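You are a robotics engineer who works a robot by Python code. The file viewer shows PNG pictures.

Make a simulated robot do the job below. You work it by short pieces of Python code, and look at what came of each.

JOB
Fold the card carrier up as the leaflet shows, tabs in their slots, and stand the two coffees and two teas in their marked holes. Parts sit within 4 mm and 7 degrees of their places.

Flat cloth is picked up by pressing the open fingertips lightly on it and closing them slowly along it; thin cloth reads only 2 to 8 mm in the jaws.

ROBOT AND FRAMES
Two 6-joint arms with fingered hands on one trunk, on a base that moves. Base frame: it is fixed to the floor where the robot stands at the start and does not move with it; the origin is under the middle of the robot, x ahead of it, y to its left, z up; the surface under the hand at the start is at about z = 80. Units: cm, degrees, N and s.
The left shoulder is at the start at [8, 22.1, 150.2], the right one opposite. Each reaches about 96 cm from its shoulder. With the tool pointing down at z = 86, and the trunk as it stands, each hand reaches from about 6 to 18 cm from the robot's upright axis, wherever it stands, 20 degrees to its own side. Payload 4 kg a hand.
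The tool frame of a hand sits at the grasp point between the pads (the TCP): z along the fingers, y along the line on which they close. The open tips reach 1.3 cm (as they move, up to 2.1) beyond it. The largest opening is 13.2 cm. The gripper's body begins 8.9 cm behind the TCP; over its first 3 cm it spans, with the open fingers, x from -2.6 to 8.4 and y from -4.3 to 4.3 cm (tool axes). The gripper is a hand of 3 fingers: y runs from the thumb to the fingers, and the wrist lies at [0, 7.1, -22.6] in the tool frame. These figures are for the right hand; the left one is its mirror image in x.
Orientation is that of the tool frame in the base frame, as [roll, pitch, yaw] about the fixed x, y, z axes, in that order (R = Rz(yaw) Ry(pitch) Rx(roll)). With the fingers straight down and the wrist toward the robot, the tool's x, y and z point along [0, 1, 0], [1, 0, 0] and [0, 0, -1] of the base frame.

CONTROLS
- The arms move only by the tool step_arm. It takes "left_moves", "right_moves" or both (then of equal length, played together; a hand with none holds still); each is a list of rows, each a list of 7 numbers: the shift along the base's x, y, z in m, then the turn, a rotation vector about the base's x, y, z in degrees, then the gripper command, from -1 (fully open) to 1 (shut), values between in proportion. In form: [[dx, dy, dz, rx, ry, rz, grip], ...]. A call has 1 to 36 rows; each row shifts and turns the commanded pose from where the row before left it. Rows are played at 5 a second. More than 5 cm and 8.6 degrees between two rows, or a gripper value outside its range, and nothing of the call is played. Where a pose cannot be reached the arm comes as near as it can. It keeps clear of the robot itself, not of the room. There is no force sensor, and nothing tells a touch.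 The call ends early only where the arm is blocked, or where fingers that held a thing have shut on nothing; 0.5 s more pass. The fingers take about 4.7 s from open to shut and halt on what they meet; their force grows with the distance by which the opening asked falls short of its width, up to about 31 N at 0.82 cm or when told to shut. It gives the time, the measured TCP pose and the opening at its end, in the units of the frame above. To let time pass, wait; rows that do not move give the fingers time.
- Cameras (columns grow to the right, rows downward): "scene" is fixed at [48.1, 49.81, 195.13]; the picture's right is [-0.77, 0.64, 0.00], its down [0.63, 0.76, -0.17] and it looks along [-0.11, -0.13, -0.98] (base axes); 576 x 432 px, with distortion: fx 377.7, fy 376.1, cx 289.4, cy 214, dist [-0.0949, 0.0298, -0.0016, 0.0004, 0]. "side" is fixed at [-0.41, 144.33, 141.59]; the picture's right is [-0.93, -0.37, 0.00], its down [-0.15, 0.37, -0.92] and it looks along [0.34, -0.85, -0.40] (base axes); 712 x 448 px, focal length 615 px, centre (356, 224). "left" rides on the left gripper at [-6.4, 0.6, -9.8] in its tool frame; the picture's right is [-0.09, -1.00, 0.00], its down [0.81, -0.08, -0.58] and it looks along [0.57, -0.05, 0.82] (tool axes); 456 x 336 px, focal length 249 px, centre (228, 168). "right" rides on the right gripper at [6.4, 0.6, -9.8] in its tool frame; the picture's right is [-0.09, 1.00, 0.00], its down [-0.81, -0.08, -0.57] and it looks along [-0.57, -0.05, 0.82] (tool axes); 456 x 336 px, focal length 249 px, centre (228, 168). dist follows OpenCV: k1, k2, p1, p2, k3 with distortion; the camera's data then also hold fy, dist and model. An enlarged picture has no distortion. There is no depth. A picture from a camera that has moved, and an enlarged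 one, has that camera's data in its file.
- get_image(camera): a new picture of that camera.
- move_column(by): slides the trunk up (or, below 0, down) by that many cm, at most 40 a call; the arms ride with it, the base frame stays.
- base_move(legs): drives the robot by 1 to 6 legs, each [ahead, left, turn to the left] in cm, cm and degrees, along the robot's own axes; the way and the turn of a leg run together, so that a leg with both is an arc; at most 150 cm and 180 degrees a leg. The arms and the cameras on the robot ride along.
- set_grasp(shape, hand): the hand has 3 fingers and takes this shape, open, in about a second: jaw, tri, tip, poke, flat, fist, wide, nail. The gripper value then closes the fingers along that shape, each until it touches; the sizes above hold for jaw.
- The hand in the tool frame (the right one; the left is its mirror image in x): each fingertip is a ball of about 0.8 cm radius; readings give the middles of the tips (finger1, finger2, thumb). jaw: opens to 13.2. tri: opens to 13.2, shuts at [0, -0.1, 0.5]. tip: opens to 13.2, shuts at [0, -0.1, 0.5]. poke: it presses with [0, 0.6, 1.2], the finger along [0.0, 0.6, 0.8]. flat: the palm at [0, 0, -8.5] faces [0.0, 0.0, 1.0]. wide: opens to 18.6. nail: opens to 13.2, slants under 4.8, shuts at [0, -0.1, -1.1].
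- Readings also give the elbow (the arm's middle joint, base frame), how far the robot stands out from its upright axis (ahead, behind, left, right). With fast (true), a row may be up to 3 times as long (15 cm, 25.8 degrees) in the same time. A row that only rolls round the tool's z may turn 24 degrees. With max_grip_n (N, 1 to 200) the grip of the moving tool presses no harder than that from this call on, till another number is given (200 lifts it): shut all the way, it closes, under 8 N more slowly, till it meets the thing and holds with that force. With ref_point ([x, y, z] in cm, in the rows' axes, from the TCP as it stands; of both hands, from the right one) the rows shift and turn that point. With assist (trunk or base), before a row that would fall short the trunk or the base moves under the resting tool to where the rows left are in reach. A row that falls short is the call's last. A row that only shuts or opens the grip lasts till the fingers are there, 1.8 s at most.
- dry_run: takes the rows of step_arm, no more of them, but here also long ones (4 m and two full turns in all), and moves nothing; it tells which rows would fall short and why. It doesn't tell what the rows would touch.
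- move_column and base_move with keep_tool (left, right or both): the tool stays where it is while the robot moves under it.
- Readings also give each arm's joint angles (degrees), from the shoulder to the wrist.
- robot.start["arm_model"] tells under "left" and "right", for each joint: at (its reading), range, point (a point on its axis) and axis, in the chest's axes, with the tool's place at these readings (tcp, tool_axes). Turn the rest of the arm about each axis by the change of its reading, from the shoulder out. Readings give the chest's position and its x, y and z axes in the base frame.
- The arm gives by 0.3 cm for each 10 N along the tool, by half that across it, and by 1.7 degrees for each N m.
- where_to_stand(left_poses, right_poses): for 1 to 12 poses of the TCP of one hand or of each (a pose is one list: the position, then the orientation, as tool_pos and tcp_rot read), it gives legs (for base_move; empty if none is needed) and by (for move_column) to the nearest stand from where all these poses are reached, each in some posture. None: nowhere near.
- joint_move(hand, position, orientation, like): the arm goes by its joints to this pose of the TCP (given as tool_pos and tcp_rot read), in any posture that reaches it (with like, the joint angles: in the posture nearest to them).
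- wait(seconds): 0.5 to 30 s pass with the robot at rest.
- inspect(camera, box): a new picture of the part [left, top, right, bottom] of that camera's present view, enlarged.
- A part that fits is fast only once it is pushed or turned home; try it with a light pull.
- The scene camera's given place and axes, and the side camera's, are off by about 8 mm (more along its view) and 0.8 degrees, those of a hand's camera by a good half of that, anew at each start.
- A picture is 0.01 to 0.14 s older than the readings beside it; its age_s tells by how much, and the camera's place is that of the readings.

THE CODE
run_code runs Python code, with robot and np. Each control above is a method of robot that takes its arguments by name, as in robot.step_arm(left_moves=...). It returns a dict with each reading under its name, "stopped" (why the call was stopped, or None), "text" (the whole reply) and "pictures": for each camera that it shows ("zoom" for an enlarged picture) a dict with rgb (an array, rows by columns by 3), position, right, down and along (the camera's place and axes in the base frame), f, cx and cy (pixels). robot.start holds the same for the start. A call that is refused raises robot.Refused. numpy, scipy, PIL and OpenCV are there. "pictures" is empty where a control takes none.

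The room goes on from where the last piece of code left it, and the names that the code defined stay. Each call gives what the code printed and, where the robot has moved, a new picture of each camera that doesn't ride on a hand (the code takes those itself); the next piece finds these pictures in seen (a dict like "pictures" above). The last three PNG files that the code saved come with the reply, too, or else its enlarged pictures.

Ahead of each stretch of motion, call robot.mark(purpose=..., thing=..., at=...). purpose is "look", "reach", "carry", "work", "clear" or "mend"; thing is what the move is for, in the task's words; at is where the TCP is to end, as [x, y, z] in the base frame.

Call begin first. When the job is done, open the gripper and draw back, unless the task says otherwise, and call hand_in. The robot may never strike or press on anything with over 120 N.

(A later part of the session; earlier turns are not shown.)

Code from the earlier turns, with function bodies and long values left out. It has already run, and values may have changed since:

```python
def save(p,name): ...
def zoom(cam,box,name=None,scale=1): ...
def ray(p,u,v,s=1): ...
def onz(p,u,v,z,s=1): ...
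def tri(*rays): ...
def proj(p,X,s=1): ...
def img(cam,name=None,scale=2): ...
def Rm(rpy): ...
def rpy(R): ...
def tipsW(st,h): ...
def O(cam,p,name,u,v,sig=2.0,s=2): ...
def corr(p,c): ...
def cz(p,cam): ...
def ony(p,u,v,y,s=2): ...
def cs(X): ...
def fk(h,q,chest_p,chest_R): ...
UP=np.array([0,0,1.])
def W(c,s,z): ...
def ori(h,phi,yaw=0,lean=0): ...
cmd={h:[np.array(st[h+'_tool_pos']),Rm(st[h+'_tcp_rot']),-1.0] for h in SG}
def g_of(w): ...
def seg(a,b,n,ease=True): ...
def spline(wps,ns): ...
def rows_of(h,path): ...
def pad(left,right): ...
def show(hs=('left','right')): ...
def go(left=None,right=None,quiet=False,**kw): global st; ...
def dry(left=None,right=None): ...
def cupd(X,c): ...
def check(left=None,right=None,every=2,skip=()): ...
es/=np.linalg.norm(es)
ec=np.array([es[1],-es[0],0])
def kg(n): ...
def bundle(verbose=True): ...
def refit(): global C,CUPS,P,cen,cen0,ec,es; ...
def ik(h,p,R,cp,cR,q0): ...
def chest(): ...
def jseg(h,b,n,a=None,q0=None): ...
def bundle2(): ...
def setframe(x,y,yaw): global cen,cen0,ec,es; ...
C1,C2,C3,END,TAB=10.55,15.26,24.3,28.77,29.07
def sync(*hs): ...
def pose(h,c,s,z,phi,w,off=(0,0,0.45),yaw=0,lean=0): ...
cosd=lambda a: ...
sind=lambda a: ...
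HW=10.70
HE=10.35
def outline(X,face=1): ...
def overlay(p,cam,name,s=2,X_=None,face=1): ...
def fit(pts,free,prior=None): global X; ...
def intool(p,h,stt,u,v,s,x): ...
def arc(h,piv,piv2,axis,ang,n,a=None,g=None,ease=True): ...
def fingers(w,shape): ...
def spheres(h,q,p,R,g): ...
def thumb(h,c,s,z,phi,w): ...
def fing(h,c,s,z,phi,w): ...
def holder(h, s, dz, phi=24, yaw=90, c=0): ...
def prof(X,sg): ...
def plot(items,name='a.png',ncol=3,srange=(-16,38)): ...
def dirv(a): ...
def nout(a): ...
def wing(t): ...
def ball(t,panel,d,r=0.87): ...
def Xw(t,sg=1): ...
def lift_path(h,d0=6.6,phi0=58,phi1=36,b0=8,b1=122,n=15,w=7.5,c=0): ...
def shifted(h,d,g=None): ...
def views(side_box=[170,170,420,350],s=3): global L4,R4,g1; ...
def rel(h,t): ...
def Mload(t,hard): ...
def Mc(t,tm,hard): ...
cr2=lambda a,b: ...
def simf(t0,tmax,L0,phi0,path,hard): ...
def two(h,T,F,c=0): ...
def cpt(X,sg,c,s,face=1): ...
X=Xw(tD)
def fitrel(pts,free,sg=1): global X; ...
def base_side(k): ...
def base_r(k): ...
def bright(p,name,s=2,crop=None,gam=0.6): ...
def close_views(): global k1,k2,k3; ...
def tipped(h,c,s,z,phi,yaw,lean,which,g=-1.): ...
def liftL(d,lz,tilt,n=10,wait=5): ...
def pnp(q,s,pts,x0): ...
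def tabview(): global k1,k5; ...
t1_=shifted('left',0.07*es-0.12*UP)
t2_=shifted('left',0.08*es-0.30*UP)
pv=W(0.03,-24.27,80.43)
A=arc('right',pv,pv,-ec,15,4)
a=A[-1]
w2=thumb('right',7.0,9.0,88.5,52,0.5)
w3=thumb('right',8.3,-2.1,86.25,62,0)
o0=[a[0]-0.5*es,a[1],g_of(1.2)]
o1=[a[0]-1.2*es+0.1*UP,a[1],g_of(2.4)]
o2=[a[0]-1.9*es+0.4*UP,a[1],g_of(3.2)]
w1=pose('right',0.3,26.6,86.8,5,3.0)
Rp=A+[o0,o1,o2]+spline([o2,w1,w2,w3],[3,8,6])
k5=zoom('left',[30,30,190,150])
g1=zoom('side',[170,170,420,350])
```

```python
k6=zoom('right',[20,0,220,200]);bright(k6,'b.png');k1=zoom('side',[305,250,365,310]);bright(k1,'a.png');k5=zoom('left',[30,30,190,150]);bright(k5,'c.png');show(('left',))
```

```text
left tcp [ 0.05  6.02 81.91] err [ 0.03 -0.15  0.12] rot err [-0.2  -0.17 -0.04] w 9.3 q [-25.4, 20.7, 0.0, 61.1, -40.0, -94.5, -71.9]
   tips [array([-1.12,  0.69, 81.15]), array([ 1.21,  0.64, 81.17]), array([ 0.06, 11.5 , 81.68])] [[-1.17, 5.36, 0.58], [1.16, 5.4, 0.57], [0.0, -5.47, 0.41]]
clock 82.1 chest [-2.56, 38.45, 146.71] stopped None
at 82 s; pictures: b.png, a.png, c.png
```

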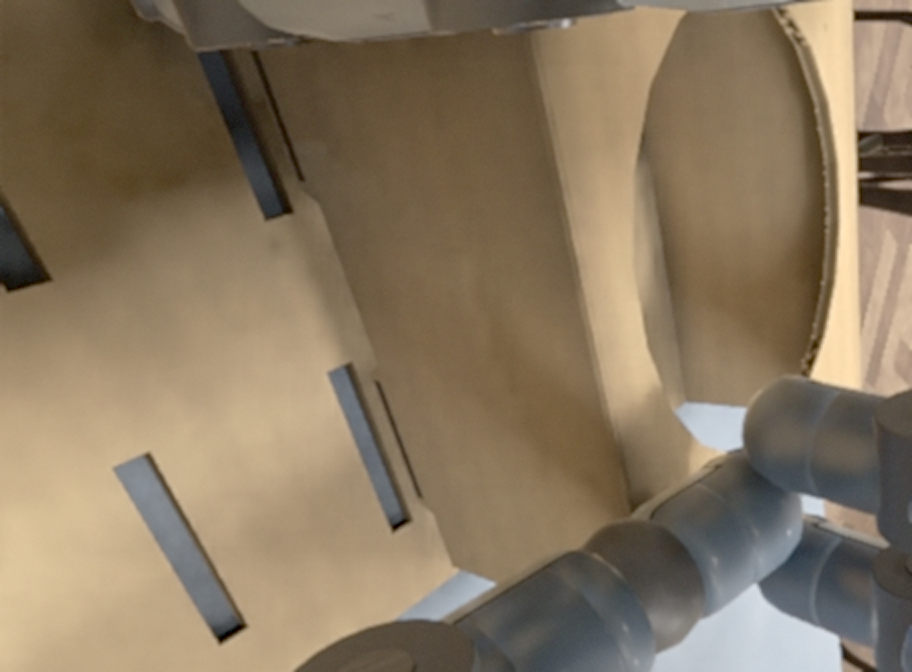

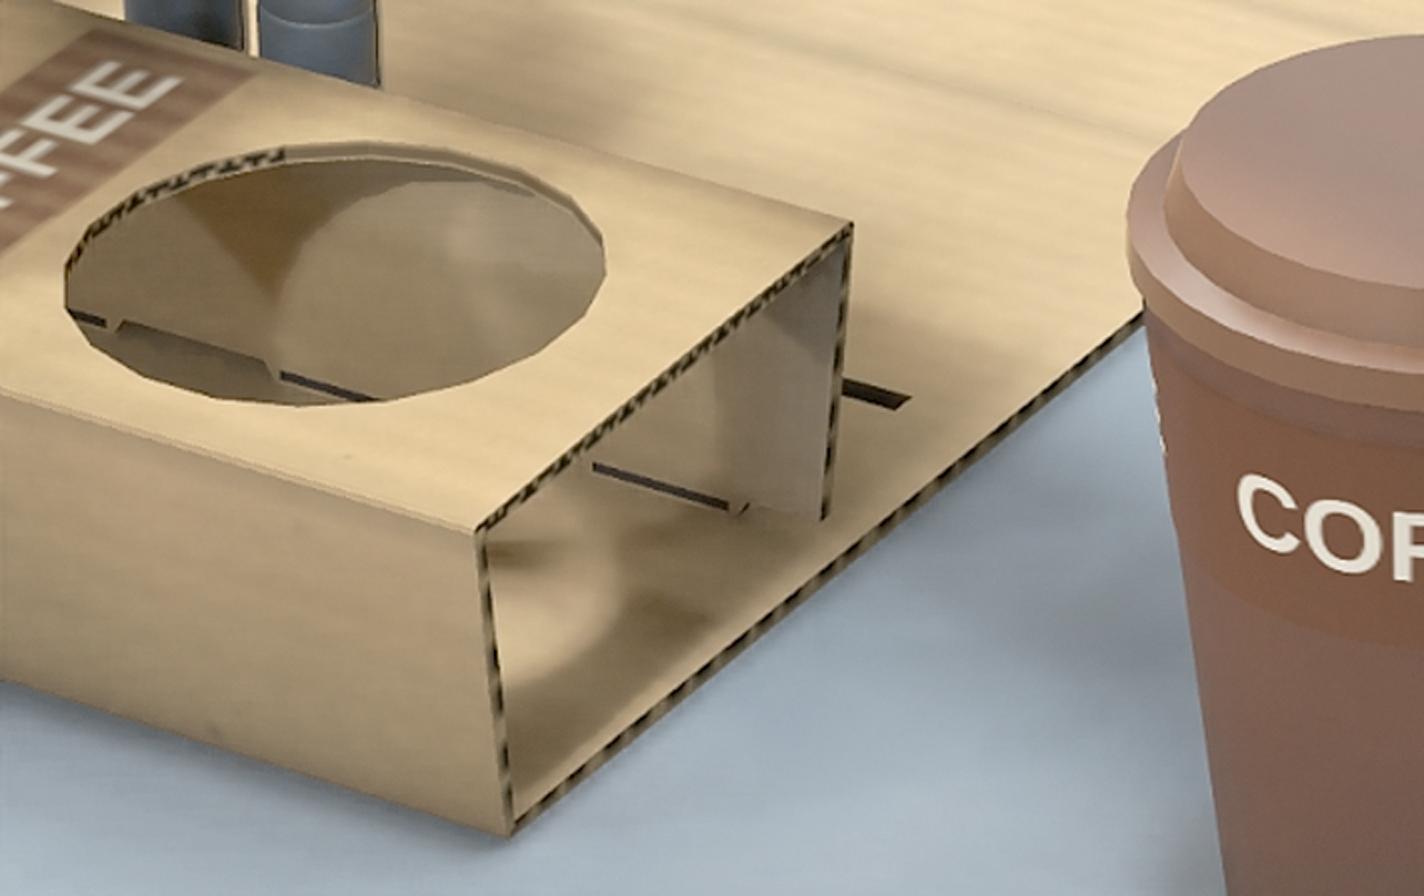

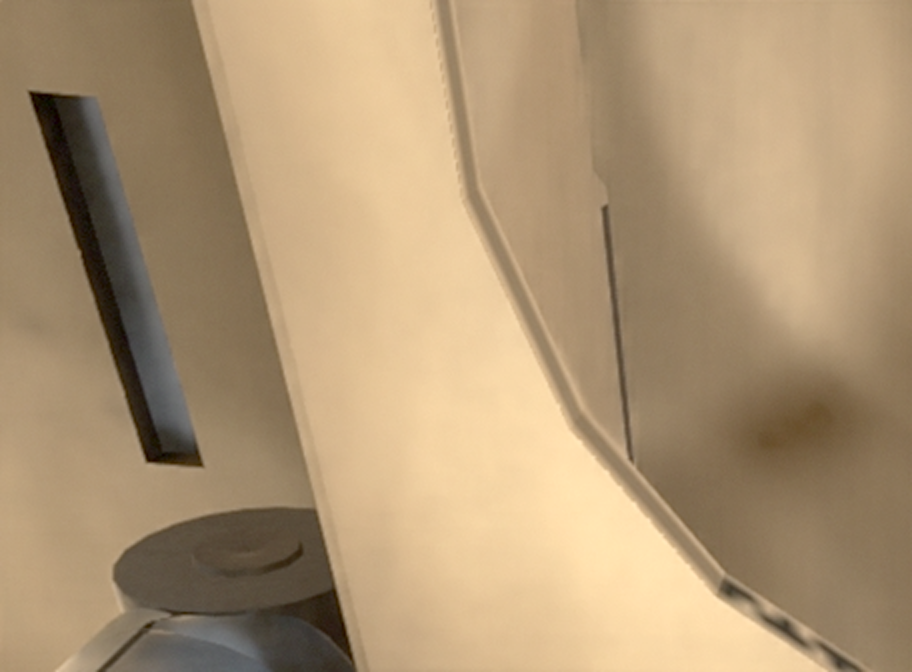

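```python
SO,SI=1.836,1.416
pts=[(k6,'right',2,(113,468),(-1,6.31,SO,1)),(k6,'right',2,(149,453),(-1,6.31,SI,1)),(k6,'right',2,(221,644),(-1,9.29,SO,1)),(k6,'right',2,(247,626),(-1,9.29,SI,1)),
(k6,'right',2,(328,372),(1,6.31,SI,1)),(k6,'right',2,(352,363),(1,6.31,SO,1)),(k6,'right',2,(393,531),(1,9.29,SI,1)),(k6,'right',2,(412,521),(1,9.29,SO,1)),(k6,'right',2,(265,220),(1,4.09,SI,1)),(k6,'right',2,(293,213),(1,4.09,SO,1)),
(k6,'right',2,(303,190),(1,3.77,TAB,-1)),(k6,'right',2,(319,203),(1,3.98,END,-1)),(k6,'right',2,(455,568),(1,HE,END,-1)),
(k1,'side',2,(912,397),(-1,-9.29,SO,1)),(k1,'side',2,(898,410),(-1,-9.29,SI,1)),(k1,'side',2,(824,520),(1,-HE,END,0)),(k1,'side',2,(849,230),(1,-HW,C3,0)),(k1,'side',2,(481,532),(1,-HW,C2,0)),(k1,'side',2,(512,830),(1,-HW,C1,0)),(k1,'side',2,(735,516),(1,-8.97,TAB,1)),
(k5,'left',2,(29,91),(-1,-4.09,SO,1)),(k5,'left',2,(97,97),(-1,-4.09,SI,1)),(k5,'left',2,(146,462),(-1,-1.11,SO,1)),(k5,'left',2,(204,466),(-1,-1.11,SI,1)),(k5,'left',2,(608,188),(1,-3.77,TAB,1)),(k5,'left',2,(594,168),(1,-3.98,END,1))]
fitrel(pts,range(6))
print('origin',cs(np.r_[X[:2],0]),'slot',cs(cpt(X,1,0,1.626,1)),'c1',cs(cpt(X,1,0,C1,0)))
```

```text
X [50.85 40.13 -9.12 82.56 95.89 92.68  0.    0.   35.  ] off [-0.    0.08 -0.03  0.03  0.02  0.03 -0.02 -0.1   0.06] res [0.02 0.02 0.02 0.03 0.   0.03 0.03 0.01 0.03 0.03 0.05 0.01 0.07 0.03 0.02 0.03 0.02 0.04 0.01 0.01 0.03 0.04 0.04 0.02 0.01 0.02]
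c2 [ 0.13 10.56 84.85] c3 [ 0.11  1.53 85.09] tab tip [ 0.11  1.62 80.32]
origin [ 0.1 -0.6  0. ] slot [ 0.1   1.03 80.29] c1 [ 0.13  9.95 80.18]
at 82 s; pictures: none, as the robot has not moved
```

```python
tl=shifted('left',-0.5*es+0.05*UP);tr=shifted('right',-0.45*es-0.55*UP)
robot.mark(purpose='mend',thing='left tabs back into their slots',at=[float(v) for v in tr[0]])
go(seg(cmd['left'],tl,2)+[tl],seg(cmd['right'],tr,2)+[tr])
def tabview():
    global k1,k5,k6
    k1=zoom('side',[305,250,365,310]);bright(k1,'a.png');k6=zoom('right',[20,0,220,200]);bright(k6,'b.png');k5=zoom('left',[30,30,190,150]);bright(k5,'c.png')
tabview()
```

```text
left tcp [-0.02  5.65 81.85] err [-0.02 -0.01  0.01] rot err [-0.02 -0.3   0.26] w 9.17 q [-26.0, 20.8, 0.0, 60.9, -40.1, -95.0, -71.3]
   tips [array([-1.18,  0.37, 81.29]), array([ 1.19,  0.39, 81.16]), array([-0.04, 11.13, 81.64])] [[-1.19, 5.29, 0.36], [1.18, 5.29, 0.5], [0.0, -5.47, 0.41]]
right tcp [ 8.37  1.68 86.68] err [ 0.07 -0.02  0.01] rot err [-0.51 -0.02 -0.04] w 0.01 q [-9.5, 25.1, 0.0, 53.3, 21.3, -72.3, -77.1]
   tips [array([ 7.24,  2.09, 86.72]), array([ 9.52,  1.99, 86.52]), array([ 8.3 ,  1.67, 86.68])] [[1.13, 0.23, 0.34], [-1.15, 0.01, 0.35], [0.07, 0.0, -0.01]]
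clock 83.3 chest [-2.51, 38.47, 146.71] stopped None
at 83 s; pictures: scene, side, a.png, b.png, c.png
```

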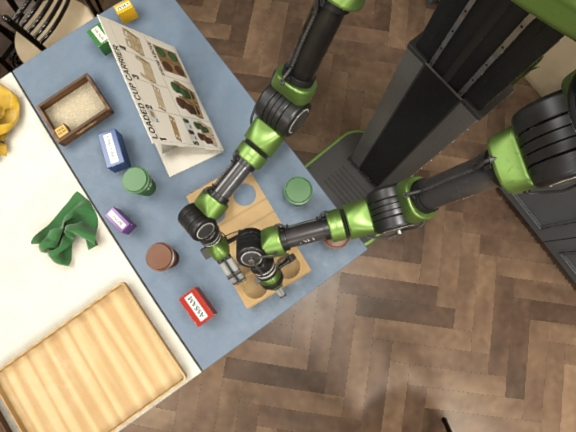

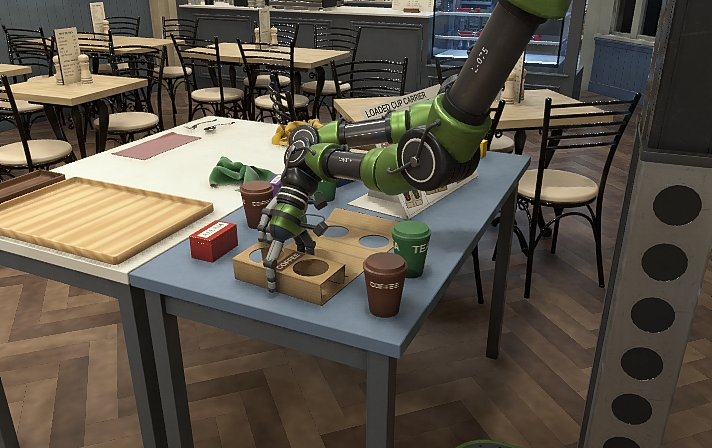

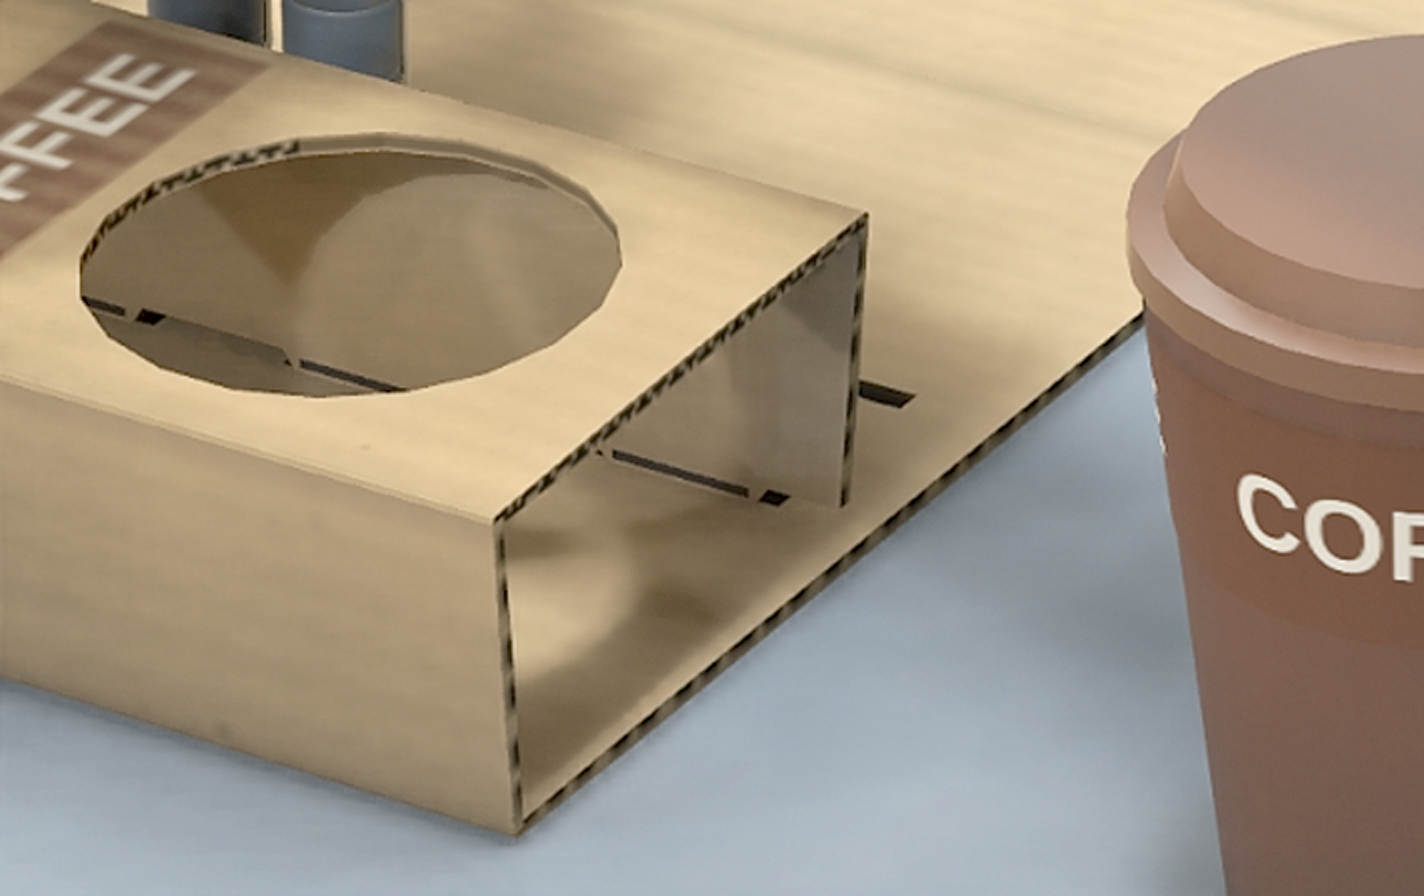

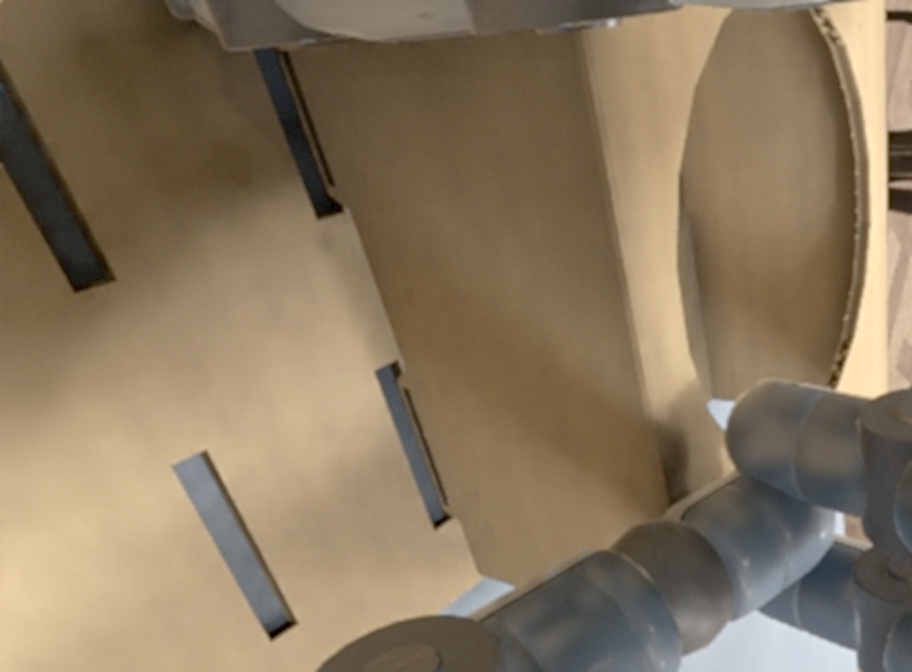

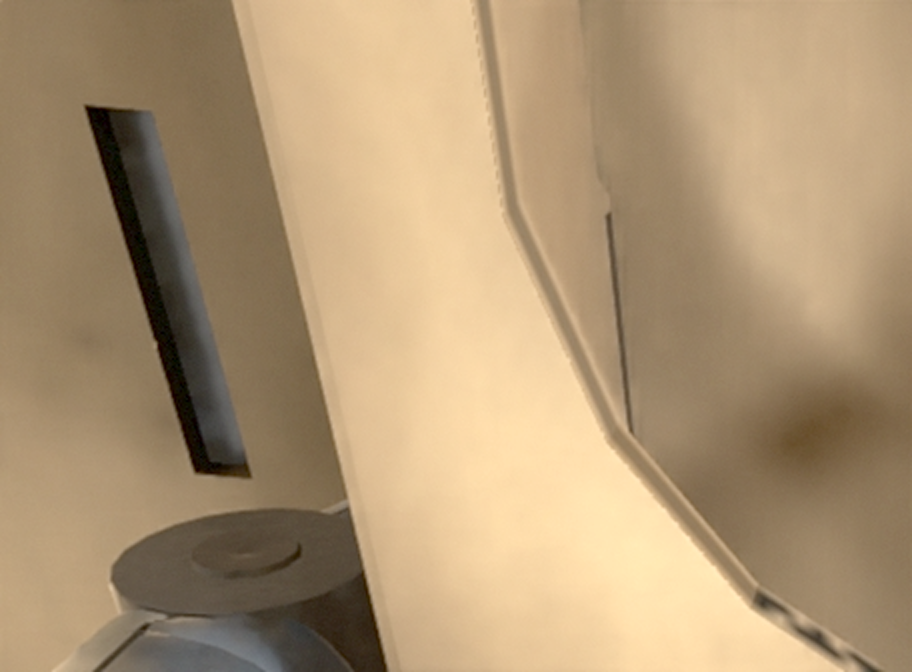

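```python
tl=shifted('left',-0.17*es);tr=shifted('right',-0.1*es-0.25*UP)
go([tl,tl],[shifted('right',-0.05*es-0.1*UP),tr]);tabview()
```

```text
left tcp [-0.01  5.37 82.01] err [-0.03 -0.11  0.17] rot err [-0.01 -0.2   0.26] w 9.05 q [-26.2, 21.0, 0.0, 60.6, -40.0, -95.0, -71.1]
   tips [array([-1.18,  0.1 , 81.45]), array([ 1.23, -0.02, 81.51]), array([-0.04, 10.86, 81.8 ])] [[-1.19, 5.29, 0.36], [1.22, 5.42, 0.31], [0.0, -5.47, 0.41]]
right tcp [ 8.34  1.61 86.49] err [0.05 0.02 0.07] rot err [-0.51 -0.02 -0.04] w 0.01 q [-9.4, 25.3, 0.0, 52.7, 21.4, -71.9, -77.4]
   tips [array([ 7.21,  2.12, 86.65]), array([ 9.49,  2.09, 86.56]), array([ 8.34,  1.55, 86.21])] [[1.13, 0.39, 0.37], [-1.15, 0.29, 0.39], [0.0, -0.28, 0.08]]
clock 84.0 chest [-2.55, 38.48, 146.71] stopped None
at 84 s; pictures: scene, side, a.png, b.png, c.png
```

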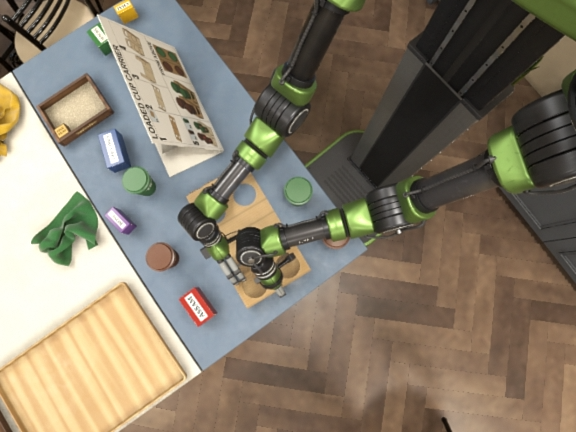

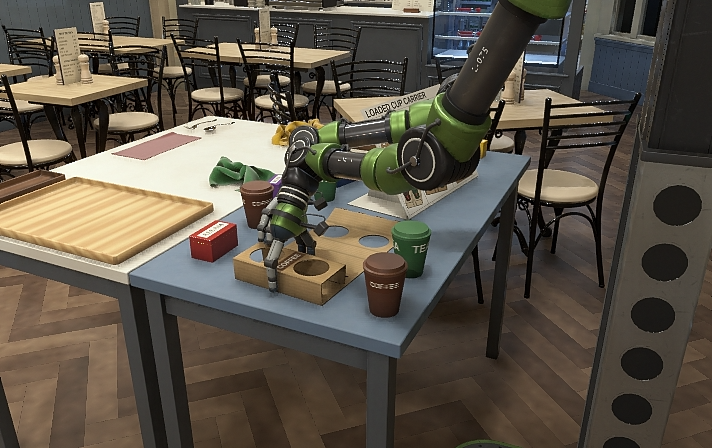

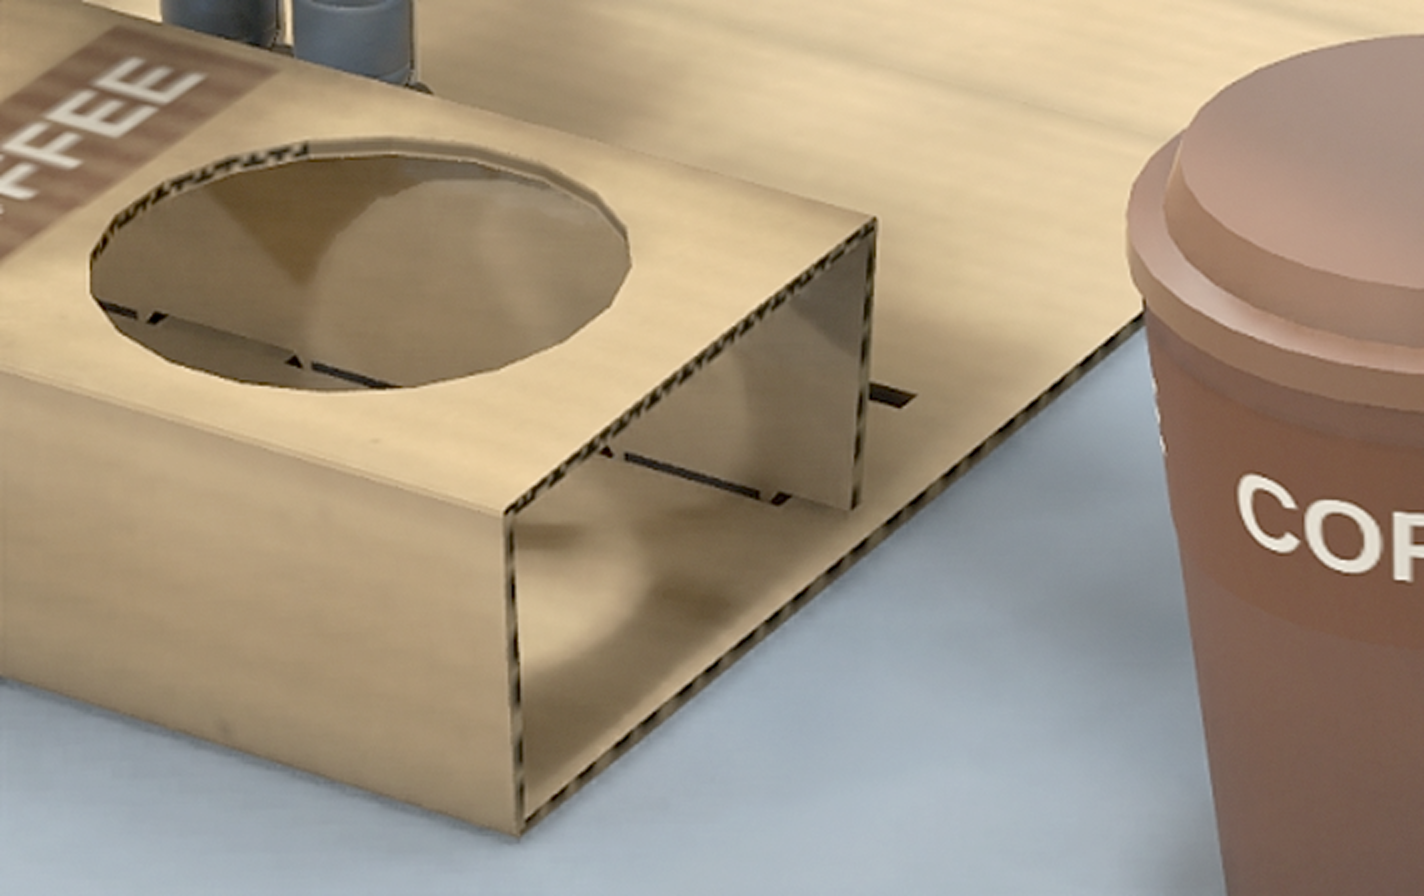

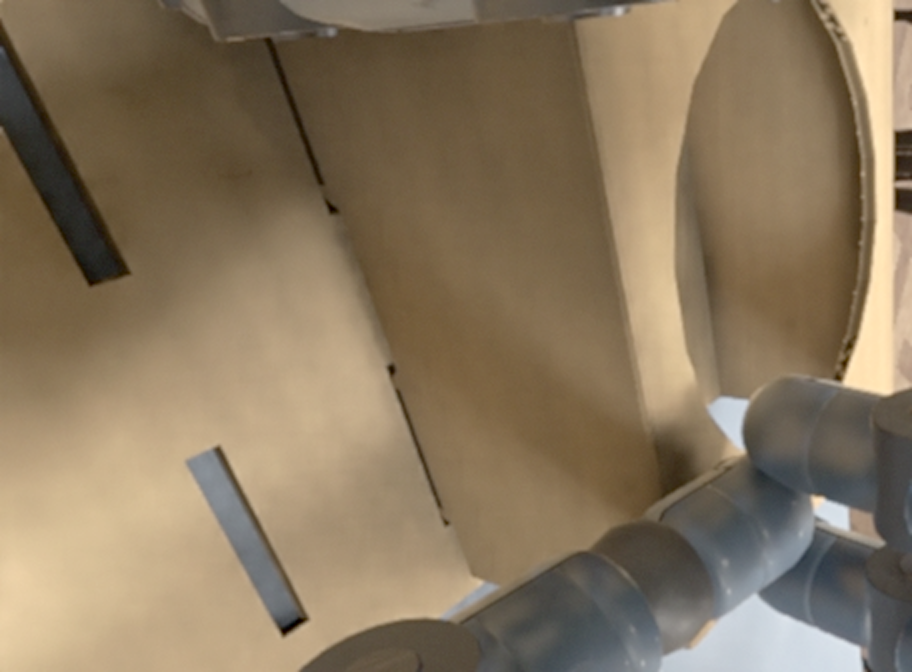

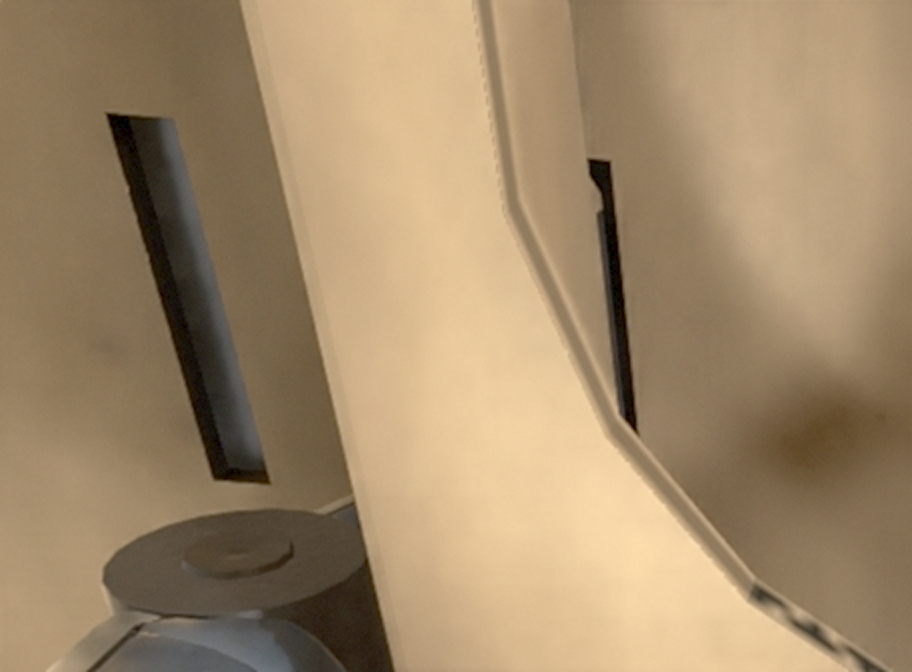

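```python
tr=shifted('right',-0.6*UP)
robot.mark(purpose='work',thing='left tabs, pressed home',at=[float(v) for v in tr[0]])
go(None,seg(cmd['right'],tr,3)+[tr]);tabview()
```

```text
right tcp [ 8.38  1.65 86.06] err [0.09 0.05 0.24] rot err [-0.51 -0.02 -0.04] w 0.14 q [-9.4, 25.7, 0.0, 51.2, 21.5, -70.9, -77.8]
   tips [array([ 7.18,  2.11, 86.18]), array([ 9.53,  2.13, 86.13]), array([ 8.26,  1.35, 86.01])] [[1.2, 0.33, 0.35], [-1.15, 0.29, 0.39], [0.12, -0.19, -0.24]]
clock 85.5 chest [-2.58, 38.45, 146.72] stopped None
at 86 s; pictures: scene, side, a.png, b.png, c.png
```

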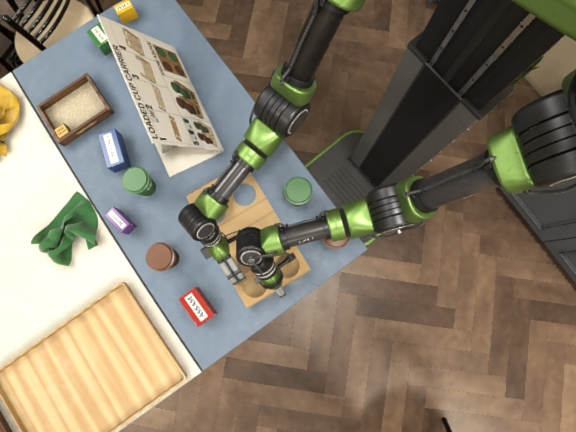

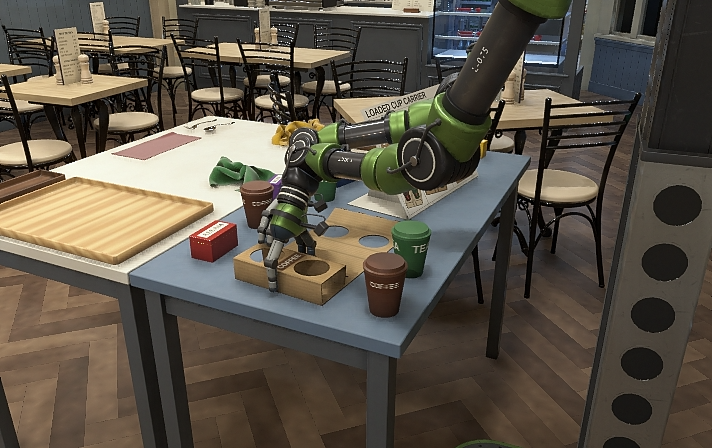

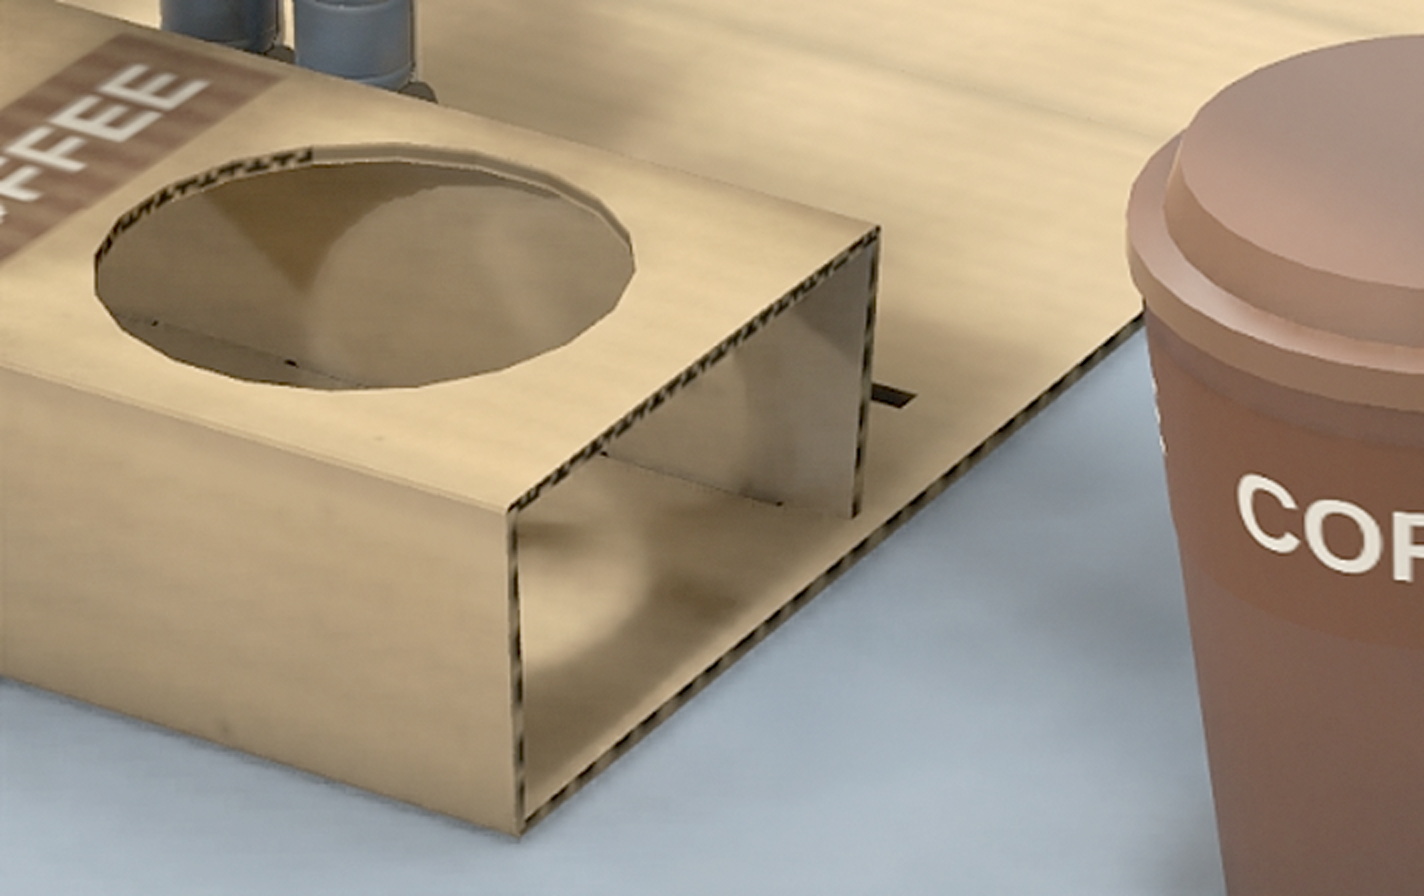

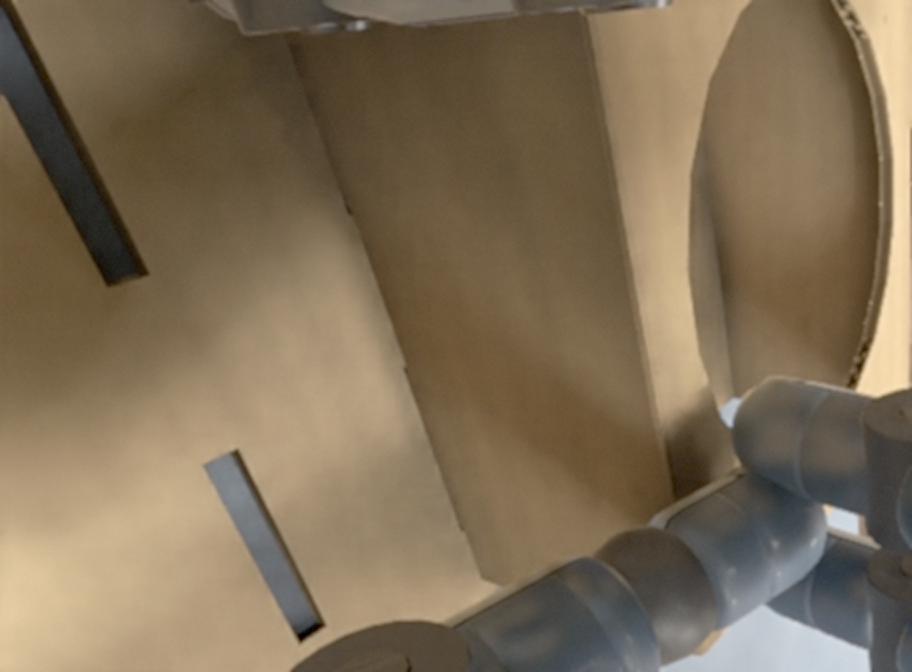

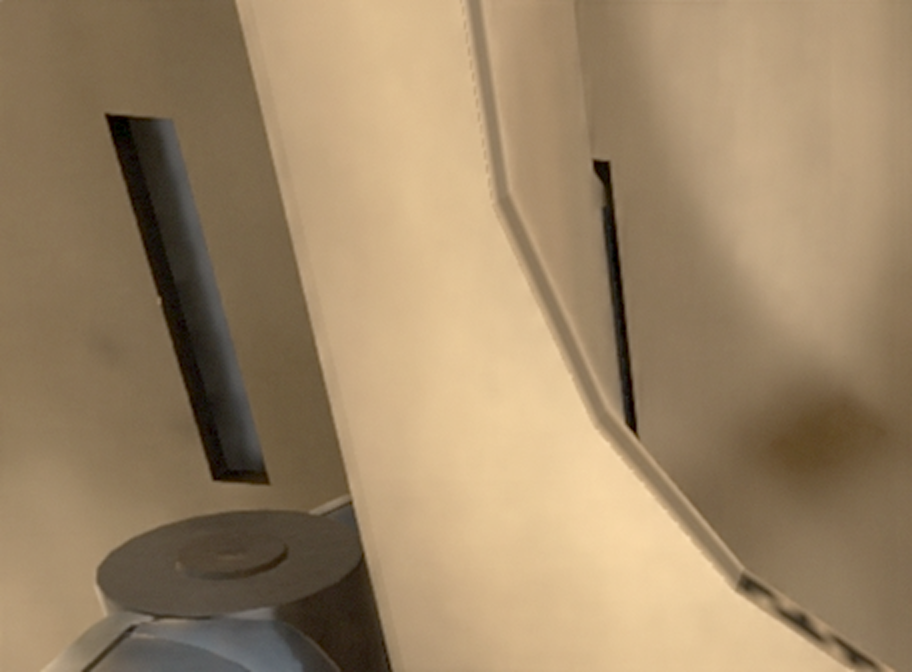

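```python
r1=shifted('right',-0.25*UP);r2=shifted('right',0.62*UP)
l1=shifted('left',0*UP,g_of(9.9))
go([cmd['left'],cmd['left'],cmd['left'],l1,l1,l1,l1],[r1,r1,r1,r1]+seg(r1,r2,3));tabview()
```

```text
left tcp [ 0.01  5.39 82.02] err [-0.   -0.1   0.18] rot err [-0.01 -0.2   0.06] w 9.87 q [-26.2, 20.9, 0.0, 60.7, -40.1, -95.0, -71.2]
   tips [array([-1.1 , -0.59, 81.29]), array([ 1.21, -0.22, 81.31]), array([ 0.07, 11.15, 81.8 ])] [[-1.12, 6.0, 0.51], [1.19, 5.63, 0.51], [0.06, -5.75, 0.43]]
right tcp [ 8.33  1.58 86.47] err [ 0.03 -0.01  0.03] rot err [-0.31 -0.05  0.16] w 0.69 q [-9.4, 25.1, 0.0, 52.9, 21.5, -71.9, -77.4]
   tips [array([ 7.09,  1.84, 86.46]), array([ 9.63,  2.08, 86.67]), array([ 8.38,  1.27, 85.93])] [[1.24, 0.12, 0.24], [-1.3, 0.41, 0.35], [-0.05, -0.62, -0.02]]
clock 87.8 chest [-2.54, 38.46, 146.71] stopped None
at 88 s; pictures: scene, side, a.png, b.png, c.png
```

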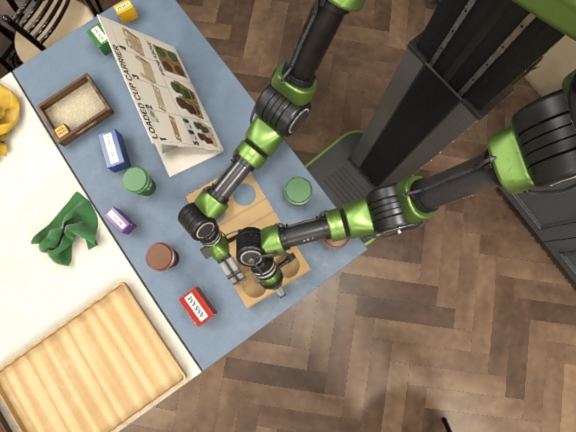

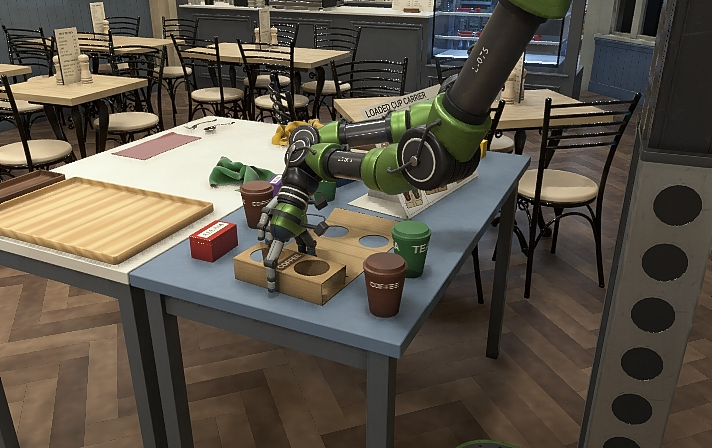

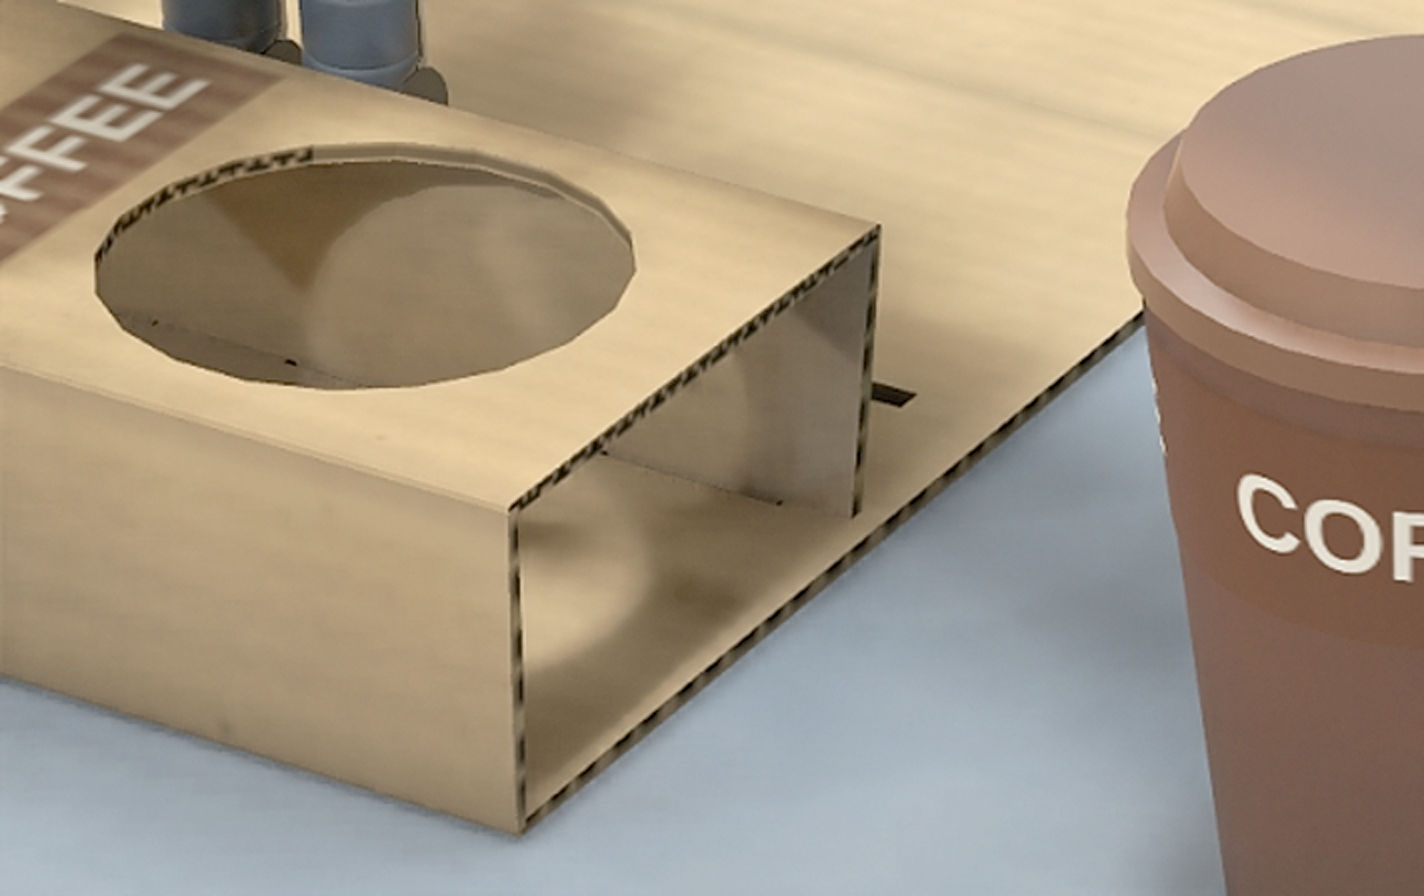

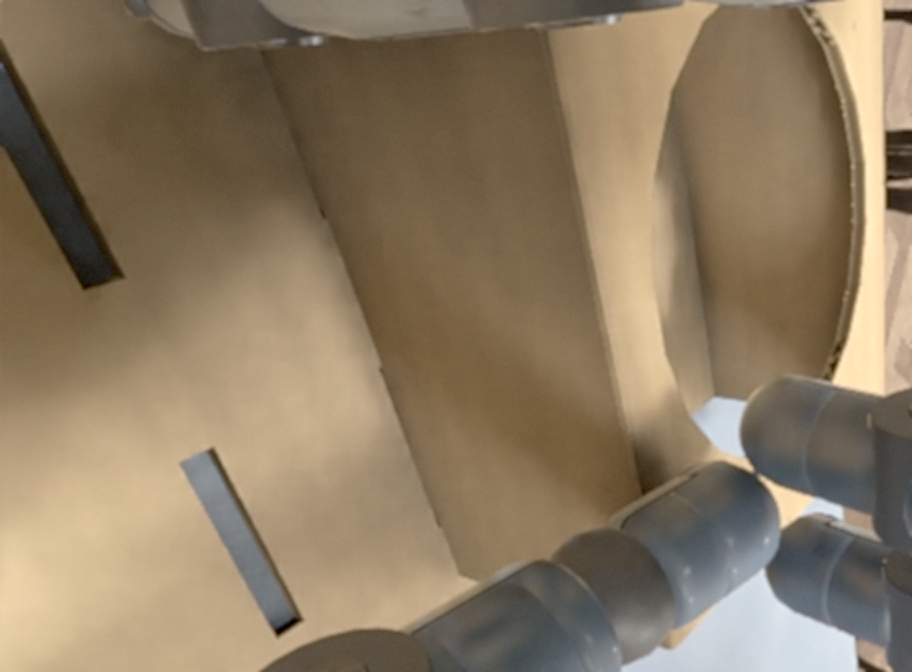

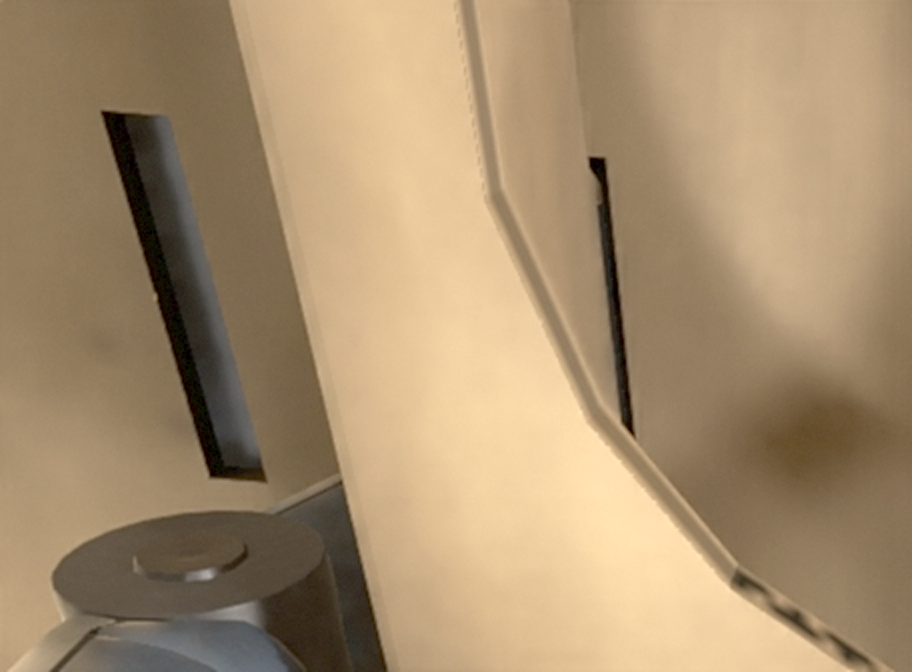

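```python
r2=shifted('right',0.7*UP)
robot.mark(purpose='clear',thing='left deck',at=[float(v) for v in r2[0]])
go(None,seg(cmd['right'],r2,2));tabview()
```

```text
right tcp [ 8.14  1.7  87.27] err [-0.14  0.14  0.13] rot err [-0.43 -0.14 -0.04] w 0.0 q [-9.4, 24.7, 0.0, 54.8, 21.3, -73.2, -76.9]
   tips [array([ 6.93,  2.51, 87.51]), array([ 9.31,  2.48, 87.45]), array([ 8.17,  1.46, 86.32])] [[1.21, 0.6, 0.59], [-1.17, 0.53, 0.6], [-0.03, -0.95, 0.24]]
clock 89.1 chest [-2.52, 38.47, 146.71] stopped None
at 89 s; pictures: scene, side, a.png, b.png, c.png
```

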